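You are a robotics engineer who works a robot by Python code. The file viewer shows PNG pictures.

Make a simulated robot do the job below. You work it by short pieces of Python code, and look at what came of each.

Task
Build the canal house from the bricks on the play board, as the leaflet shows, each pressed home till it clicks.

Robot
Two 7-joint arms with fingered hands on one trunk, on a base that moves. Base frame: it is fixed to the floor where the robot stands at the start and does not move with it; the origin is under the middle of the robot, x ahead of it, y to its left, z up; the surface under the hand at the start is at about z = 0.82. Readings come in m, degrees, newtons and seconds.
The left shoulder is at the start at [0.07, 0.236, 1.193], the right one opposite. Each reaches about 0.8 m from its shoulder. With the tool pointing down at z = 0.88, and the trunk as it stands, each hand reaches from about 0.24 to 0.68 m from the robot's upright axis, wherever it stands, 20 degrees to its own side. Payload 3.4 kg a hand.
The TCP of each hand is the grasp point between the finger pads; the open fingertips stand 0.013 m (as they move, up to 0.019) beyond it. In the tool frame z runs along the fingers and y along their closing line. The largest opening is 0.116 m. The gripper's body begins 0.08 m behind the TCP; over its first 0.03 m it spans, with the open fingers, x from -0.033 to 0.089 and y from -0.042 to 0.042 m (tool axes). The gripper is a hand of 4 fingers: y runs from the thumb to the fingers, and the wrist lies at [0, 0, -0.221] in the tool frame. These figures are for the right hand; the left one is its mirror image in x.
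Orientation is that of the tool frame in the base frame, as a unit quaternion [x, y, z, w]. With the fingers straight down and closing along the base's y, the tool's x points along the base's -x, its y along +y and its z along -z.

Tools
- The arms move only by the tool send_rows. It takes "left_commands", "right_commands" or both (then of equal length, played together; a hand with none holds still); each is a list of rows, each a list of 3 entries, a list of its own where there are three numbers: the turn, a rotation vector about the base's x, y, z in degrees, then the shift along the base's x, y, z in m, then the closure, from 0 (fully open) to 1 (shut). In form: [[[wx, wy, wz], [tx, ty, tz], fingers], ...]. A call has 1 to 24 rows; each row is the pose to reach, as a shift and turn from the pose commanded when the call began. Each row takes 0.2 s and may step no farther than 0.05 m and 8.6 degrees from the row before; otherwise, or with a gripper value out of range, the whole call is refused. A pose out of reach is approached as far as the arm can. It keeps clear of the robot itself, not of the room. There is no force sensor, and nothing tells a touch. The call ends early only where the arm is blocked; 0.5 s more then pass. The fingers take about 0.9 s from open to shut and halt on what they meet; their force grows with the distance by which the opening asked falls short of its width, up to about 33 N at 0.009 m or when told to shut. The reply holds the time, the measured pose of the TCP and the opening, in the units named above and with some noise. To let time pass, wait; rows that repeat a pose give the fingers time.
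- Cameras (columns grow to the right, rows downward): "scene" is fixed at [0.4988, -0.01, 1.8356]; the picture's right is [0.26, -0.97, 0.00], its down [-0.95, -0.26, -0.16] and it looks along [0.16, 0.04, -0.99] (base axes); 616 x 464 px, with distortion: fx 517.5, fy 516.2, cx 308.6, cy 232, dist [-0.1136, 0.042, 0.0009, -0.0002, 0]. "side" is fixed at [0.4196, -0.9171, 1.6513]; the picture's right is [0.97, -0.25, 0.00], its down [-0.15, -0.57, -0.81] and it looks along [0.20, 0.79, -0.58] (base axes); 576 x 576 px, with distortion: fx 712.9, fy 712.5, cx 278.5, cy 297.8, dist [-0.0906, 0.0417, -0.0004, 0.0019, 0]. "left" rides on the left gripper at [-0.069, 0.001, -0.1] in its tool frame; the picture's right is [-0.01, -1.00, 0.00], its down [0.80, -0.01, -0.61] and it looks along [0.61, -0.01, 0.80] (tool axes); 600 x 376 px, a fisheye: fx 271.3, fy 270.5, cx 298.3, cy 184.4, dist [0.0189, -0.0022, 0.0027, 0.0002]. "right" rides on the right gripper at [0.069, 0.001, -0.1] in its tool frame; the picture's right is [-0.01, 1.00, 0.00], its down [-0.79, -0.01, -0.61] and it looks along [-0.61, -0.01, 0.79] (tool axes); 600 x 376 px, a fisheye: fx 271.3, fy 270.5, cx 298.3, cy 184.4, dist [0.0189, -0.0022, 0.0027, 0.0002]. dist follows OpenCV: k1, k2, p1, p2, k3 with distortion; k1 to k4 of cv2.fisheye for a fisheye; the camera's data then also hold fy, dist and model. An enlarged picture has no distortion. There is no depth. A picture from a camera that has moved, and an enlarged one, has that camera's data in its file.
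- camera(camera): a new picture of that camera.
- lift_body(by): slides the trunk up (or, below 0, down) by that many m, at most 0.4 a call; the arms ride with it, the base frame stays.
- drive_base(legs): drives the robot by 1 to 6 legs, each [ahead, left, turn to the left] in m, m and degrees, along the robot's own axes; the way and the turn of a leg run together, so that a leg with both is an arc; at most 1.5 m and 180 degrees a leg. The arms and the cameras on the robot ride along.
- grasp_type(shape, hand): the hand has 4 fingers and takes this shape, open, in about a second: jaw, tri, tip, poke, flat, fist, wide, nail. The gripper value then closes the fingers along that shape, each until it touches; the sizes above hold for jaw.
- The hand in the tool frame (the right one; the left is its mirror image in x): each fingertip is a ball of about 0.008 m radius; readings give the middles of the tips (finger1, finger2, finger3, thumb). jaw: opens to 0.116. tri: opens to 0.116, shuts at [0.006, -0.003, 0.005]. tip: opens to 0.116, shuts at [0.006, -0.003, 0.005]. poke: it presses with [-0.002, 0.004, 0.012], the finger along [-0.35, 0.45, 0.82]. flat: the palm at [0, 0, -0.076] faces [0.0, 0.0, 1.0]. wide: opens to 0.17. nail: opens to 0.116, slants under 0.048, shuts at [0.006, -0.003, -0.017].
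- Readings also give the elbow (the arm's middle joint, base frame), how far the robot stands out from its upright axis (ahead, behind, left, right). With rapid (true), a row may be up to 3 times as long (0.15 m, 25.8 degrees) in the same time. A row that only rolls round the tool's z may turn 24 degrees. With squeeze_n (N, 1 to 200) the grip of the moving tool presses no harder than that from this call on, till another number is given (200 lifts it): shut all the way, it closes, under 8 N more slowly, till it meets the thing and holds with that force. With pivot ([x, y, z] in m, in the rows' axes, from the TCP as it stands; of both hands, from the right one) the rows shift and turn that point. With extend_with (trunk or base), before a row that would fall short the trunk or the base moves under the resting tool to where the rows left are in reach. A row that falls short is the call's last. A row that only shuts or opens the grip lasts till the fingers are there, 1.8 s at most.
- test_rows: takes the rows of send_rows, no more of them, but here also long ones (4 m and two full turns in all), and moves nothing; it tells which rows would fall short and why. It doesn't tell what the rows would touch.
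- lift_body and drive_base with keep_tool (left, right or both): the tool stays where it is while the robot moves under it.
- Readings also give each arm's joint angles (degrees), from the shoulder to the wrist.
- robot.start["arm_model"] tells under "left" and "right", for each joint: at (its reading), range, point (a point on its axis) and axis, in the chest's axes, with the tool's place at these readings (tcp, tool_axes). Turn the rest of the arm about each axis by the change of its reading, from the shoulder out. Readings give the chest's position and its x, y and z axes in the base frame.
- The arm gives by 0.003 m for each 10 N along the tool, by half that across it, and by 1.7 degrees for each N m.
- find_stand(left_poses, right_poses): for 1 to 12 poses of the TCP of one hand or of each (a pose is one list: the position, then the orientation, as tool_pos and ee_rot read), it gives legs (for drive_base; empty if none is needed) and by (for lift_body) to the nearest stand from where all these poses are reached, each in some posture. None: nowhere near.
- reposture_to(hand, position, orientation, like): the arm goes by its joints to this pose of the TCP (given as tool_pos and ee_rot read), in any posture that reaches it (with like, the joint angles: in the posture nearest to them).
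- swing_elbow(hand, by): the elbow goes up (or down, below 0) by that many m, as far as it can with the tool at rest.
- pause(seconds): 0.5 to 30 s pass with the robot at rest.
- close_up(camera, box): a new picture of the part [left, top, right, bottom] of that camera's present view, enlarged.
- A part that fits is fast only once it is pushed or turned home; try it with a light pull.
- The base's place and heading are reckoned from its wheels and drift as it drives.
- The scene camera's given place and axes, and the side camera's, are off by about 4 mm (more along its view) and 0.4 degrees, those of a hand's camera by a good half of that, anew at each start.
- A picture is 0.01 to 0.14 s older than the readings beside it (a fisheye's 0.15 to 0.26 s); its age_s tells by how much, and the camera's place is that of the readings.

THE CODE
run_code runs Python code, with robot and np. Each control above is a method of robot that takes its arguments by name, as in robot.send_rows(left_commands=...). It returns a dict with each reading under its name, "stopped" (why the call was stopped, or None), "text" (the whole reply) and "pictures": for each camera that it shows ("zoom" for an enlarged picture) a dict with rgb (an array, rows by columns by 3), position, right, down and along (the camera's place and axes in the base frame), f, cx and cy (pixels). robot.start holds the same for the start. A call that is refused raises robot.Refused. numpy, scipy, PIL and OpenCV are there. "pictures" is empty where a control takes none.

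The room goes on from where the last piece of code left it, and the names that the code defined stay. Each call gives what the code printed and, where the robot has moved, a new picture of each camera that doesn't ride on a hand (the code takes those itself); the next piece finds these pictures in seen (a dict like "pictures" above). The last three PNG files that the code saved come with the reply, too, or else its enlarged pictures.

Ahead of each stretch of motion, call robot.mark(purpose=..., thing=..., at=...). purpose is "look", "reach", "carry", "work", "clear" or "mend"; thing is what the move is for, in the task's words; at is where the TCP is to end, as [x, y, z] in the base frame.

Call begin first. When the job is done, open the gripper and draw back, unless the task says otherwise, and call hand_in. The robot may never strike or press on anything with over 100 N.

Request:
begin()

```text
The code runs in /workdir/runs/start0.
time: 0.0
left_tool_pos: [0.484, 0.2248, 1.1396]
left_ee_rot: [0.0, 1.0, 0.0, -0.001]
left_opening: 0.1159
left_shape: jaw
left_fingertips: [[-0.0191, 0.0665, 0.0057], [0.0199, 0.0665, 0.0051], [0.0181, -0.0659, 0.0049], [-0.0188, -0.0659, 0.0044]]
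left_joint angles: [97.1, 45.3, -69.4, 91.9, -83.7, 115.2, -41.0]
left_elbow: [0.2816, 0.4146, 1.2284]
right_tool_pos: [0.5091, -0.1553, 1.1445]
right_ee_rot: [0.0, 1.0, 0.001, -0.001]
right_opening: 0.1159
right_shape: jaw
right_fingertips: [[0.0192, 0.0662, 0.0054], [-0.0188, 0.0665, 0.0055], [-0.0189, -0.0665, 0.0051], [0.0186, -0.0659, 0.0052]]
right_joint angles: [100.3, 31.8, -73.3, 81.2, -84.3, 113.0, 141.9]
right_elbow: [0.3104, -0.3557, 1.2473]
trunk travel left (down, up): [-0.7, 0.24]
robot x, y, heading: [0.0, -0.0015, -0.1]
stands out: [0.579, 0.263, 0.485, 0.43]
chest position: [0.004, 0.0007, 1.1942]
chest axes: [[1.0, 0.0, -0.0032], [0.0, 1.0, -0.0003], [0.0032, 0.0003, 1.0]]
at 0 s; pictures: scene, side
```

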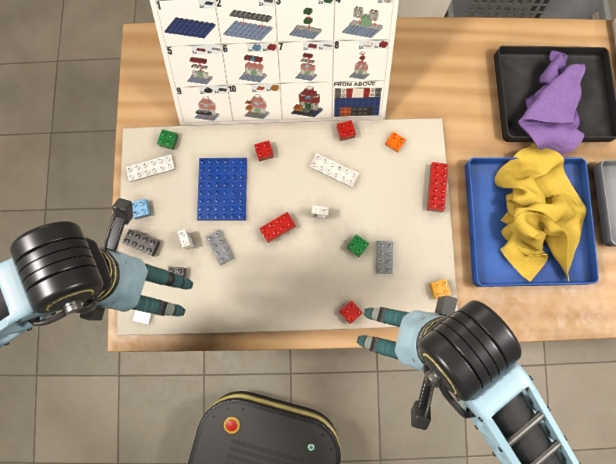

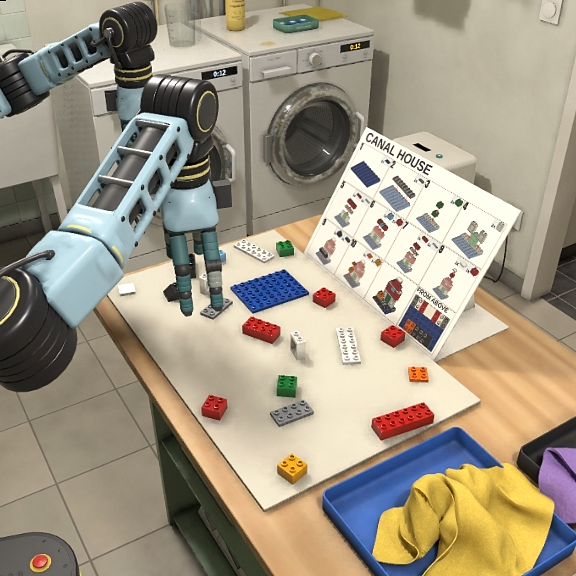

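```python
from PIL import Image
import cv2
def save(p,name):
    Image.fromarray(p['rgb']).save(name)
print(robot.start.keys())
r=robot.close_up(camera='scene',box=[150,0,410,130]); save(r['pictures']['zoom'],'a.png'); print(r['pictures']['zoom']['rgb'].shape, r['text'])
r=robot.close_up(camera='side',box=[295,115,535,365]); save(r['pictures']['zoom'],'b.png')
r=robot.close_up(camera='scene',box=[110,110,460,340]); save(r['pictures']['zoom'],'c.png')
```

```text
dict_keys(['stopped', 'text', 'time', 'left_tool_pos', 'left_ee_rot', 'left_opening', 'left_shape', 'left_fingertips', 'left_joint angles', 'left_elbow', 'right_tool_pos', 'right_ee_rot', 'right_opening', 'right_shape', 'right_fingertips', 'right_joint angles', 'right_elbow', 'trunk travel left (down, up)', 'robot x, y, heading', 'stands out', 'chest position', 'chest axes', 'pictures', 'arm_model'])
(462, 616, 3) 2.30 times; it has an f, cx and cy of its own
at 0 s; pictures: a.png, b.png, c.png
```

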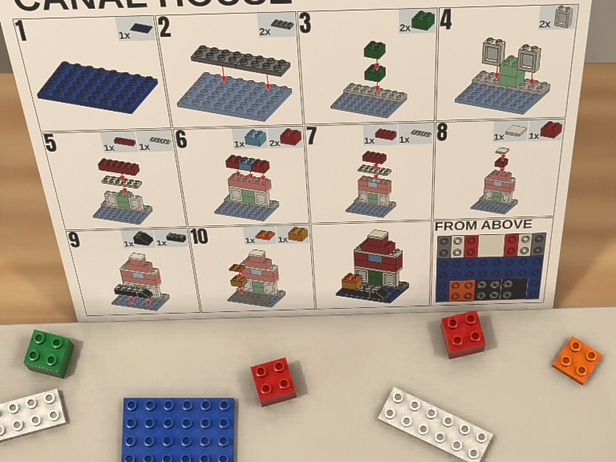

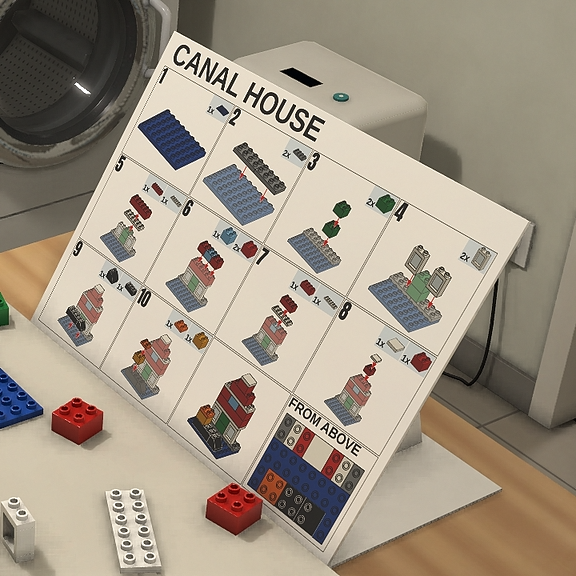

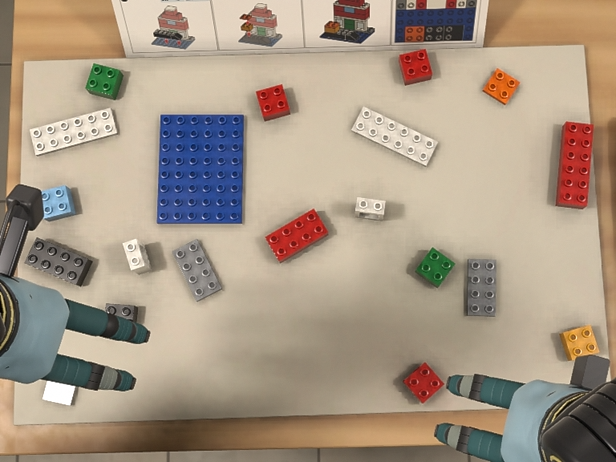

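```python
def zoom(cam,box):
    return robot.close_up(camera=cam,box=list(box))['pictures']['zoom']
def up(img,k):
    return cv2.resize(img,None,fx=k,fy=k,interpolation=cv2.INTER_CUBIC)
def sv(img,name):
    Image.fromarray(img).save(name)
bx=[(155,0,223,51),(213,0,281,51),(272,0,340,51),(330,0,398,51)]
im=[zoom('scene',b)['rgb'] for b in bx]
sv(np.vstack([np.hstack(im[:2]),np.hstack(im[2:])]),'a.png')
bx=[(160,42,228,93),(216,42,284,93),(272,40,340,91),(328,38,396,89)]
im=[zoom('scene',b)['rgb'] for b in bx]
sv(np.vstack([np.hstack(im[:2]),np.hstack(im[2:])]),'b.png')
bx=[(166,80,234,131),(220,80,288,131),(274,78,342,129),(326,76,394,127)]
im=[zoom('scene',b)['rgb'] for b in bx]
sv(np.vstack([np.hstack(im[:2]),np.hstack(im[2:])]),'c.png')
```

```text
at 0 s; pictures: a.png, b.png, c.png
```

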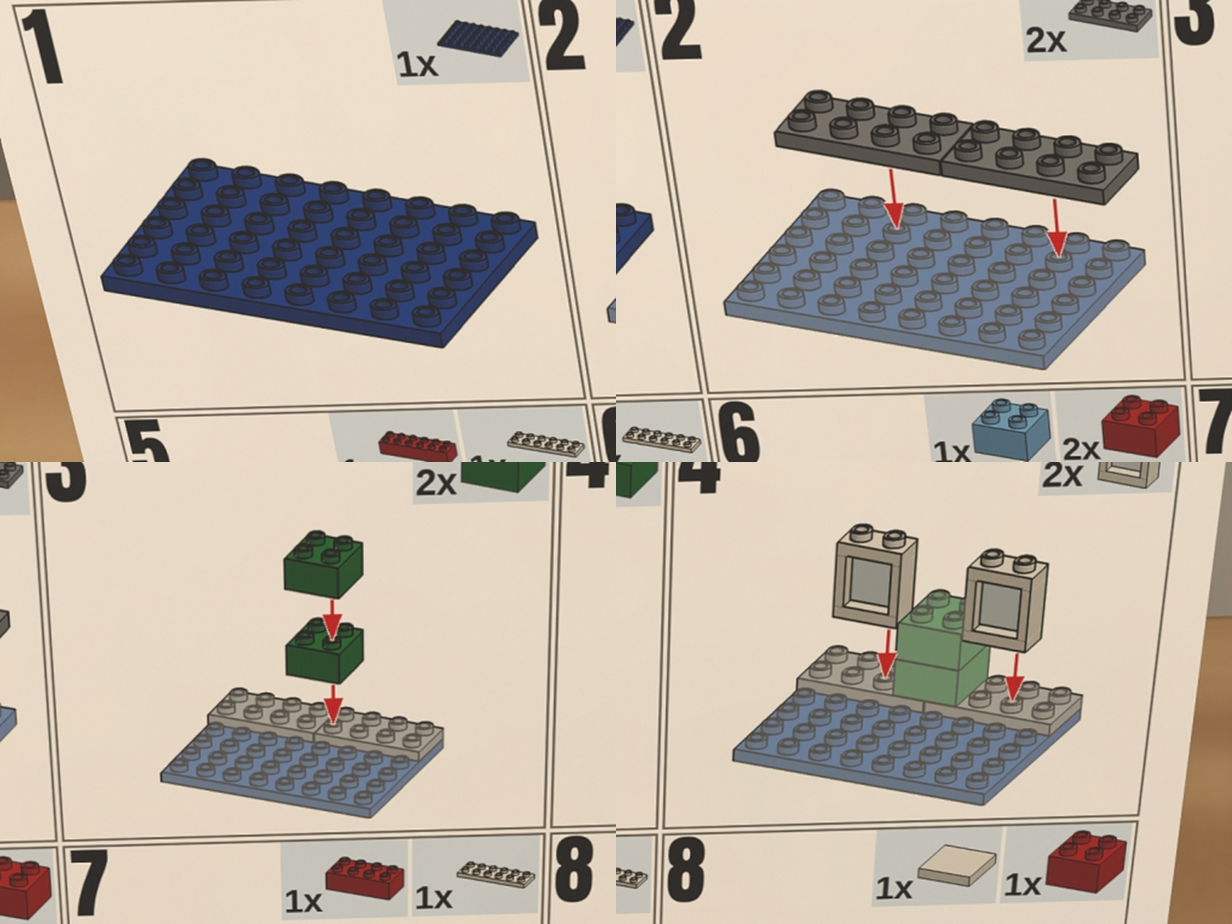

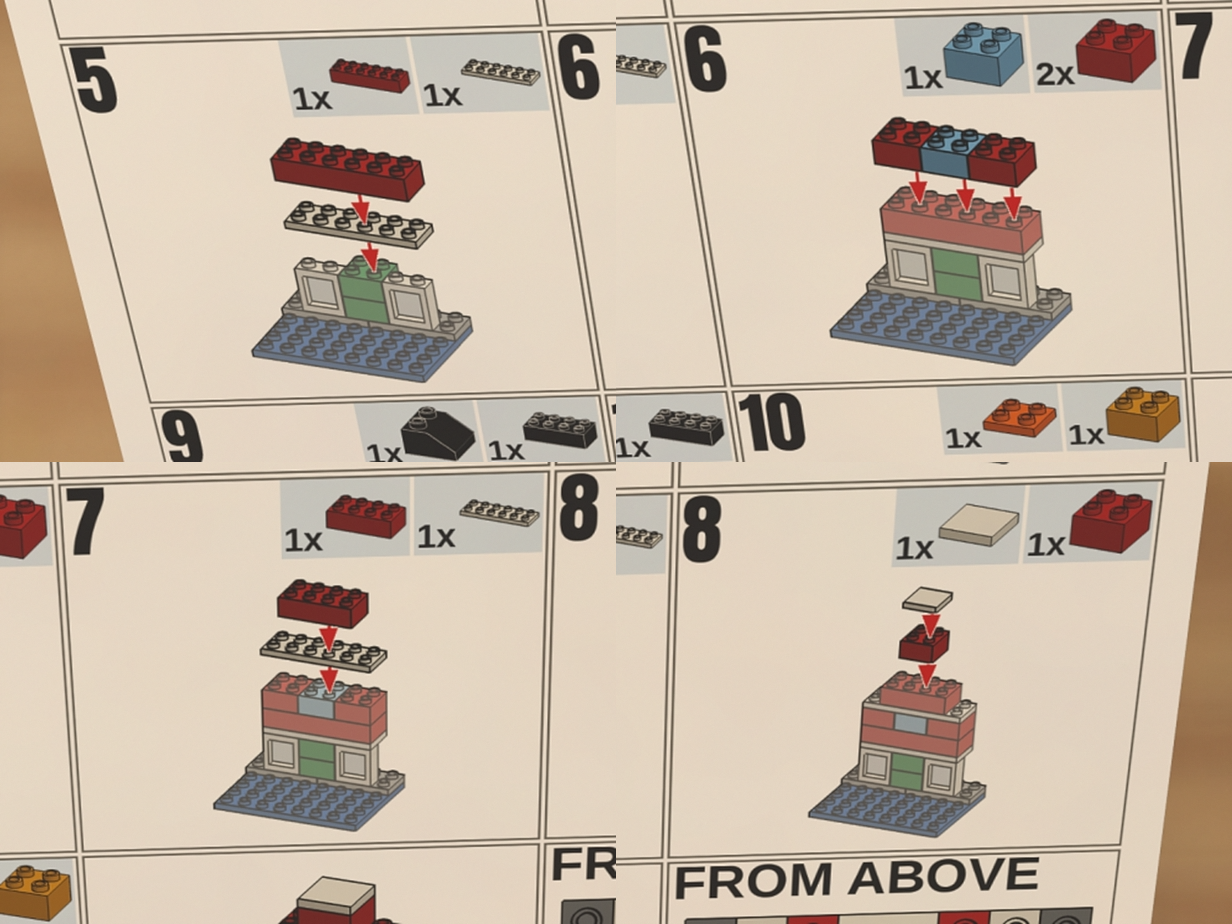

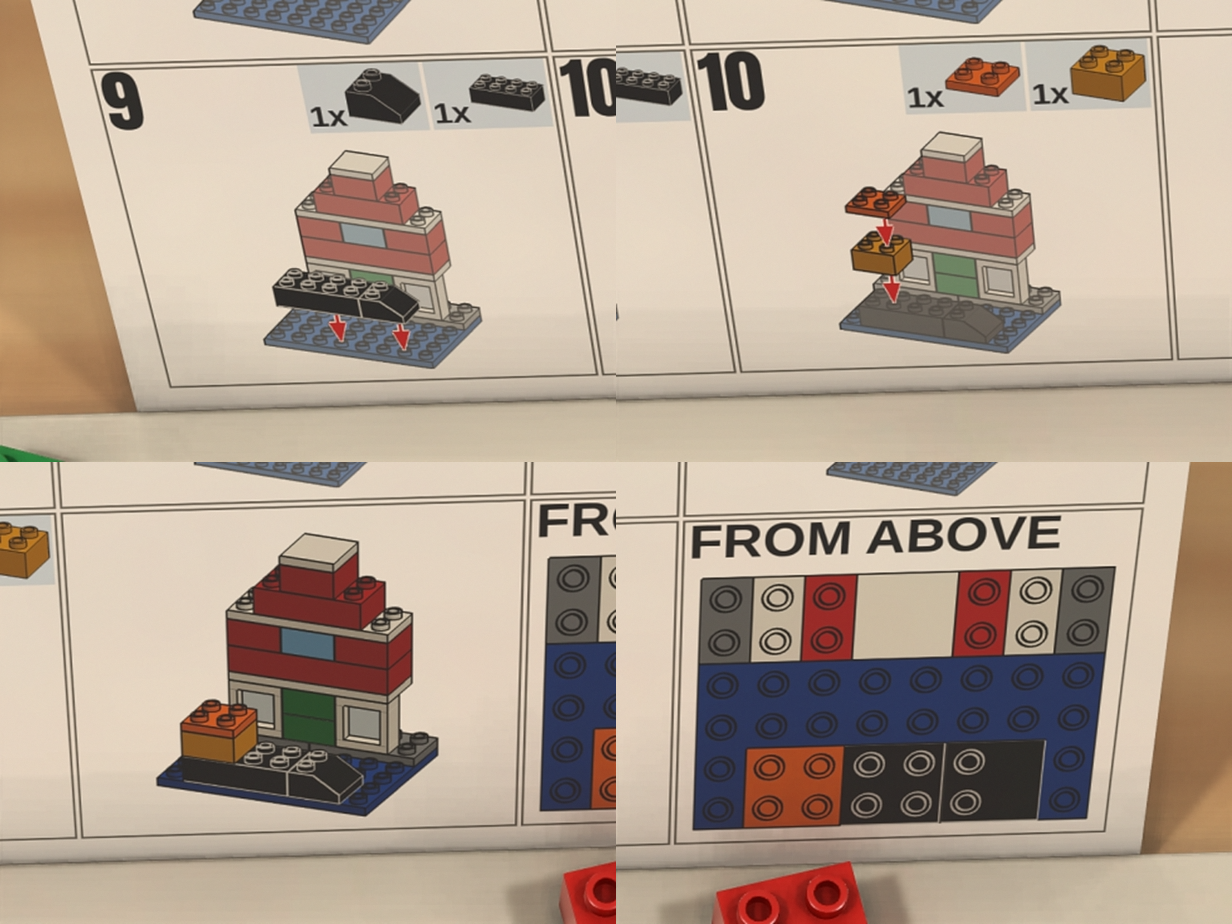

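```python
import time, os
print(os.cpu_count())
for k,p in robot.start['pictures'].items():
    print(k,{a:b for a,b in p.items() if a!='rgb'})
print(robot.start['arm_model'])
z=zoom('scene',(172,150,274,227)); print({a:b for a,b in z.items() if a!='rgb'})
z2=zoom('side',(222,245,318,341)); print({a:b for a,b in z2.items() if a!='rgb'})
sv(np.hstack([np.pad(z['rgb'],((0,576-z['rgb'].shape[0]),(0,0),(0,0))),z2['rgb']]),'a.png')
l=robot.camera(camera='left')['pictures']['left']; r_=robot.camera(camera='right')['pictures']['right']
print({a:b for a,b in l.items() if a!='rgb'}); print({a:b for a,b in r_.items() if a!='rgb'})
sv(np.vstack([up(l['rgb'],1.5),up(r_['rgb'],1.5)]),'b.png')
z=zoom('side',(110,140,300,330)); sv(up(z['rgb'],1.6),'c.png')
```

```text
2
scene {'position': array([ 0.4988, -0.01  ,  1.8356]), 'right': array([ 0.2594, -0.9658,  0.    ]), 'down': array([-0.9531, -0.256 , -0.1613]), 'along': array([ 0.1557,  0.0418, -0.9869]), 'f': 517.5, 'cx': 308.6, 'cy': 232.0, 'fy': 516.2, 'dist': array([-0.1136,  0.042 ,  0.0009, -0.0002,  0.    ]), 'model': 'radial', 'age_s': 0.095}
right {'position': array([ 0.4412, -0.1548,  1.2448]), 'right': array([ 9.e-03,  1.e+00, -9.e-04]), 'down': array([ 0.7955, -0.0066,  0.606 ]), 'along': array([ 0.6059, -0.0061, -0.7955]), 'f': 271.3, 'cx': 298.3, 'cy': 184.4, 'fy': 270.5, 'dist': array([ 0.0189, -0.0022,  0.0027,  0.0002]), 'model': 'fisheye', 'age_s': 0.179}
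left {'position': array([0.5533, 0.2255, 1.239 ]), 'right': array([ 9.6e-03, -1.0e+00,  8.0e-04]), 'down': array([-0.7937, -0.0071,  0.6084]), 'along': array([-0.6084, -0.0065, -0.7937]), 'f': 271.3, 'cx': 298.3, 'cy': 184.4, 'fy': 270.5, 'dist': array([ 0.0189, -0.0022,  0.0027,  0.0002]), 'model': 'fisheye', 'age_s': 0.233}
side {'position': array([ 0.4196, -0.9171,  1.6513]), 'right': array([ 0.9678, -0.2515,  0.    ]), 'down': array([-0.1469, -0.5651, -0.8118]), 'along': array([ 0.2042,  0.7857, -0.5839]), 'f': 712.9, 'cx': 278.5, 'cy': 297.8, 'fy': 712.5, 'dist': array([-0.0906,  0.0417, -0.0004,  0.0019,  0.    ]), 'model': 'radial', 'age_s': 0.119}
{'left': {'at': [97.08, 45.25, -69.42, 91.9, -83.67, 115.24, -41.01], 'range': [[-66.0, 170.0], [-23.0, 147.0], [-147.0, 147.0], [2.0, 144.0], [-164.0, 164.0], [-115.0, 115.0], [-172.0, 172.0]], 'point': [[0.0662, 0.1689, 0.0004], [0.0662, 0.2358, 0.0004], [0.1235, 0.294, 0.0077], [0.2748, 0.4111, 0.0372], [0.3529, 0.3645, 0.0818], [0.475, 0.2237, 0.1705], [0.4752, 0.2237, 0.1155]], 'axis': [[0.0, -1.0, -0.0003], [-0.1265, -0.0003, 0.992], [-0.6983, -0.7102, -0.0892], [0.366, -0.2472, -0.8972], [-0.5916, 0.6824, -0.4293], [0.7544, 0.6564, 0.004], [-0.0051, -0.0002, 1.0]], 'slides': [False, False, False, False, False, False, False], 'tcp': [0.4761, 0.2237, -0.051], 'tool_axes': [[-1.0, -0.0003, -0.0051], [-0.0003, 1.0, 0.0002], [0.0051, 0.0002, -1.0]]}, 'right': {'at': [100.3, 31.8, -73.27, 81.19, -84.29, 113.03, 141.86], 'range': [[-66.0, 170.0], [-23.0, 147.0], [-147.0, 147.0], [2.0, 144.0], [-164.0, 164.0], [-115.0, 115.0], [-172.0, 172.0]], 'point': [[0.0662, -0.1695, 0.0003], [0.0662, -0.2364, 0.0002], [0.1348, -0.2797, 0.0129], [0.3075, -0.3572, 0.0533], [0.3842, -0.3055, 0.0943], [0.5012, -0.1562, 0.1757], [0.5014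, -0.1561, 0.1207]], 'axis': [[0.0, -1.0, -0.0003], [0.182, 0.0003, -0.9833], [0.8357, -0.527, 0.1545], [-0.3234, -0.2449, 0.914], [0.5666, 0.7235, 0.3943], [-0.7863, 0.6179, -0.0038], [0.0051, 0.0004, -1.0]], 'slides': [False, False, False, False, False, False, False], 'tcp': [0.5023, -0.1561, -0.0458], 'tool_axes': [[-1.0, 0.0003, -0.0051], [0.0003, 1.0, 0.0004], [0.0051, 0.0004, -1.0]]}}
{'position': array([ 0.4988, -0.01  ,  1.8356]), 'right': array([ 0.2594, -0.9658,  0.    ]), 'down': array([-0.9531, -0.256 , -0.1613]), 'along': array([ 0.1557,  0.0418, -0.9869]), 'f': 3057.4, 'cx': 817.9, 'cy': 491.4, 'age_s': 0.095}
{'position': array([ 0.4196, -0.9171,  1.6513]), 'right': array([ 0.9678, -0.2515,  0.    ]), 'down': array([-0.1469, -0.5651, -0.8118]), 'along': array([ 0.2042,  0.7857, -0.5839]), 'f': 4268.9, 'cx': 338.9, 'cy': 316.7, 'age_s': 0.119}
{'position': array([0.5533, 0.2255, 1.239 ]), 'right': array([ 9.6e-03, -1.0e+00,  8.0e-04]), 'down': array([-0.7937, -0.0071,  0.6084]), 'along': array([-0.6084, -0.0065, -0.7937]), 'f': 271.3, 'cx': 298.3, 'cy': 184.4, 'fy': 270.5, 'dist': array([ 0.0189, -0.0022,  0.0027,  0.0002]), 'model': 'fisheye', 'age_s': 0.233}
{'position': array([ 0.4412, -0.1548,  1.2448]), 'right': array([ 9.e-03,  1.e+00, -9.e-04]), 'down': array([ 0.7955, -0.0066,  0.606 ]), 'along': array([ 0.6059, -0.0061, -0.7955]), 'f': 271.3, 'cx': 298.3, 'cy': 184.4, 'fy': 270.5, 'dist': array([ 0.0189, -0.0022,  0.0027,  0.0002]), 'model': 'fisheye', 'age_s': 0.179}
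at 0 s; pictures: a.png, b.png, c.png
```

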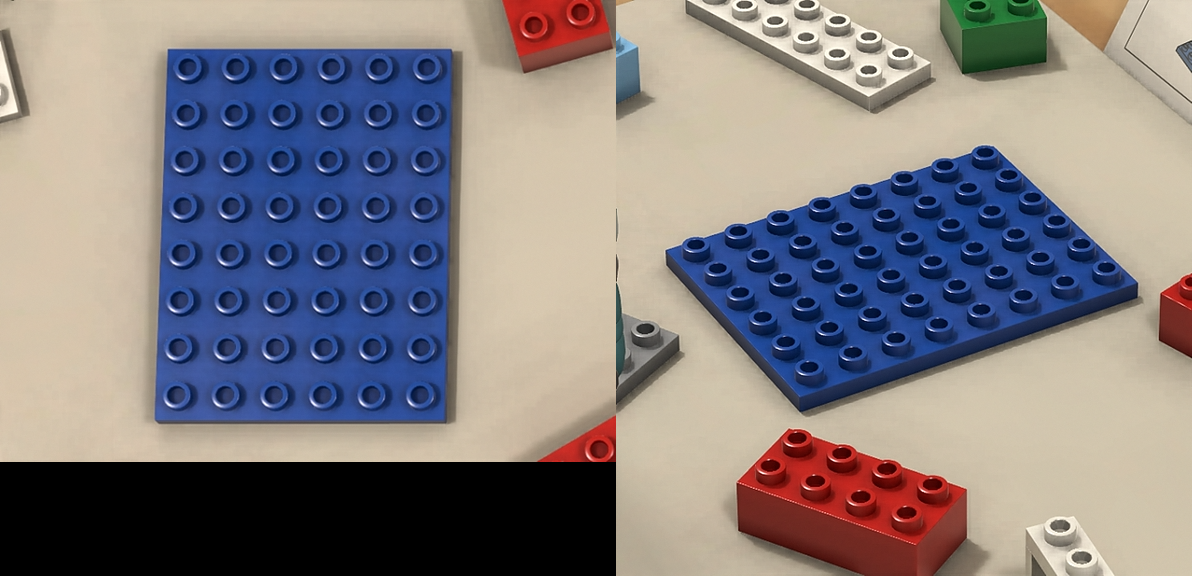

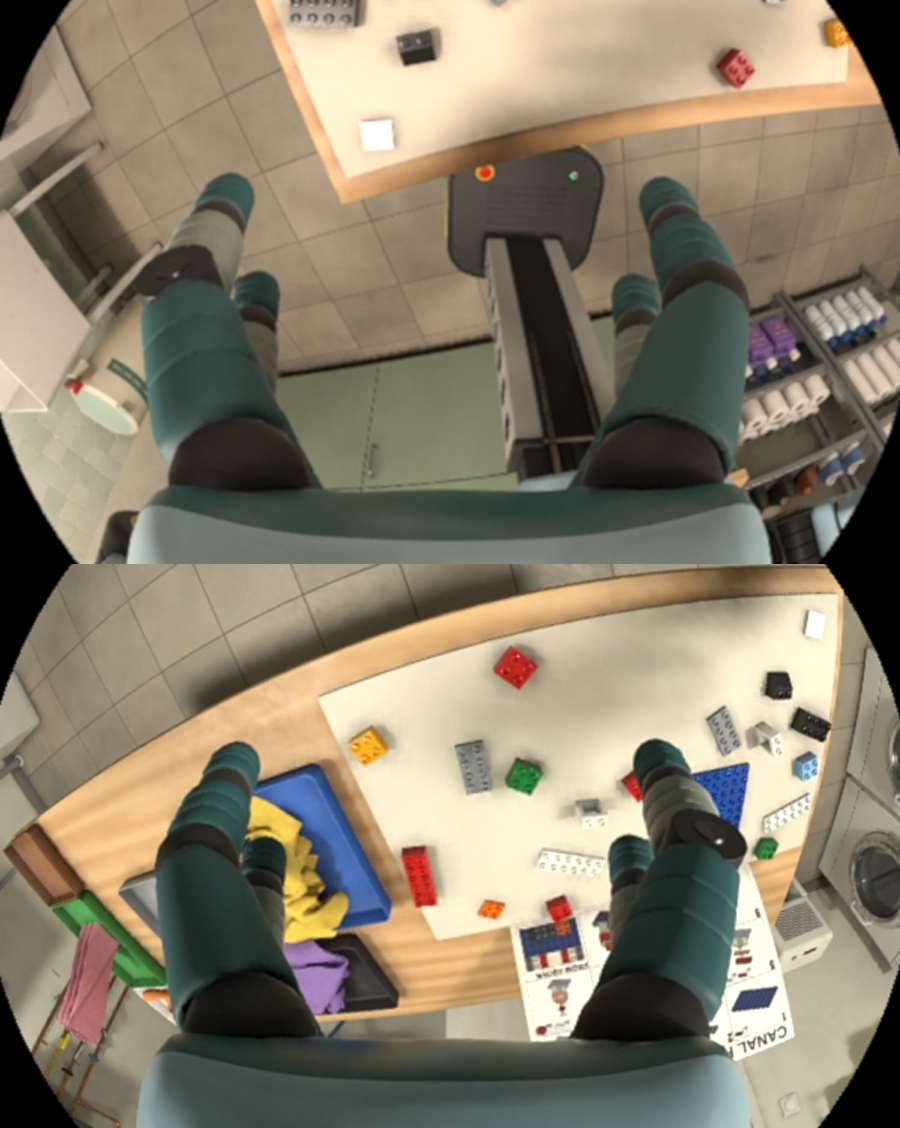

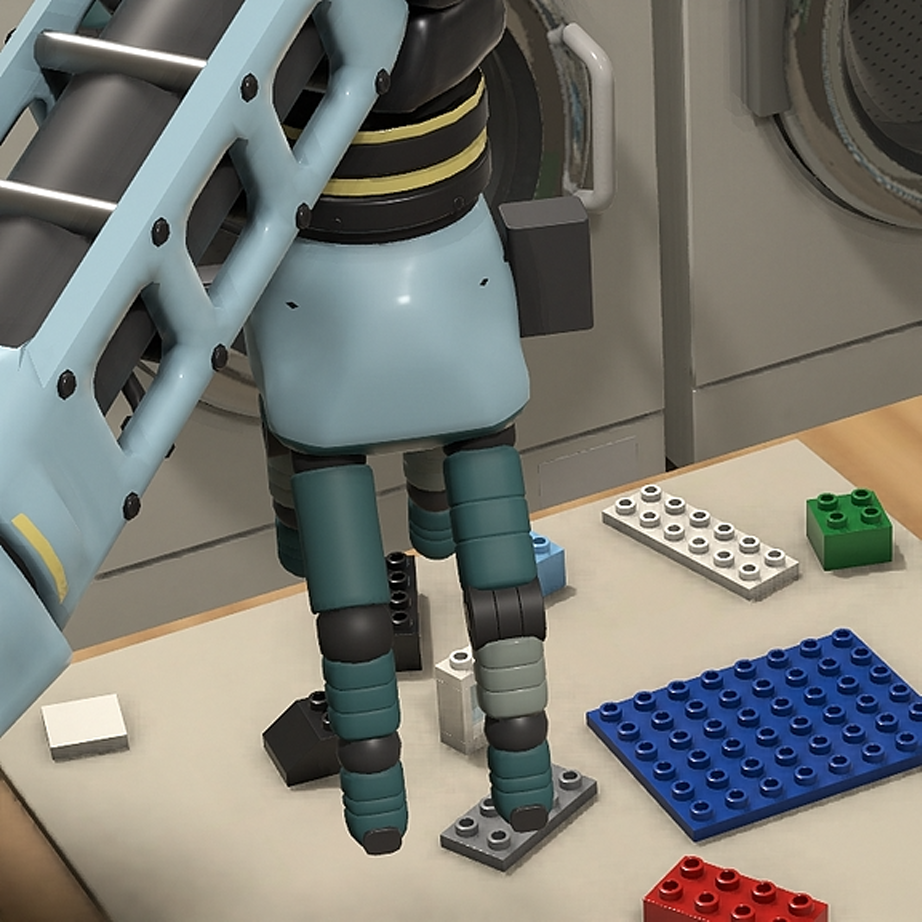

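```python
def zc(cam,c,half):
    if cam=='side': b=(c[0]-half,c[1]-half,c[0]+half,c[1]+half)
    elif cam=='scene': b=(c[0]-half*4/3,c[1]-half,c[0]+half*4/3,c[1]+half)
    else: b=(c[0]-half*600/376,c[1]-half,c[0]+half*600/376,c[1]+half)
    return zoom(cam,[int(round(x)) for x in b])
def grid(ims,n):
    h=max(i.shape[0] for i in ims); w=max(i.shape[1] for i in ims)
    ims=[np.pad(i,((0,h-i.shape[0]),(0,w-i.shape[1]),(0,0))) for i in ims]
    while len(ims)%n: ims.append(np.zeros_like(ims[0]))
    return np.vstack([np.hstack(ims[i:i+n]) for i in range(0,len(ims),n)])
sv(grid([zc('side',(297,345),28)['rgb'],zc('side',(195,288),32)['rgb'],zc('scene',(320,212),20)['rgb'],zc('scene',(180,254),28)['rgb']],2),'a.png')
sv(grid([zc('side',(470,175+0),10)['rgb'][:1,:1],zc('side',(465,245),30)['rgb'],zc('scene',(378,8),8)['rgb'],zc('scene',(365,20),16)['rgb']],2),'b.png')
sv(grid([zc('right',(394,166),32)['rgb'],zc('right',(515,105),40)['rgb'],zc('left',(270,45),44)['rgb']],2),'c.png')
```

```text
at 0 s; pictures: a.png, b.png, c.png
```

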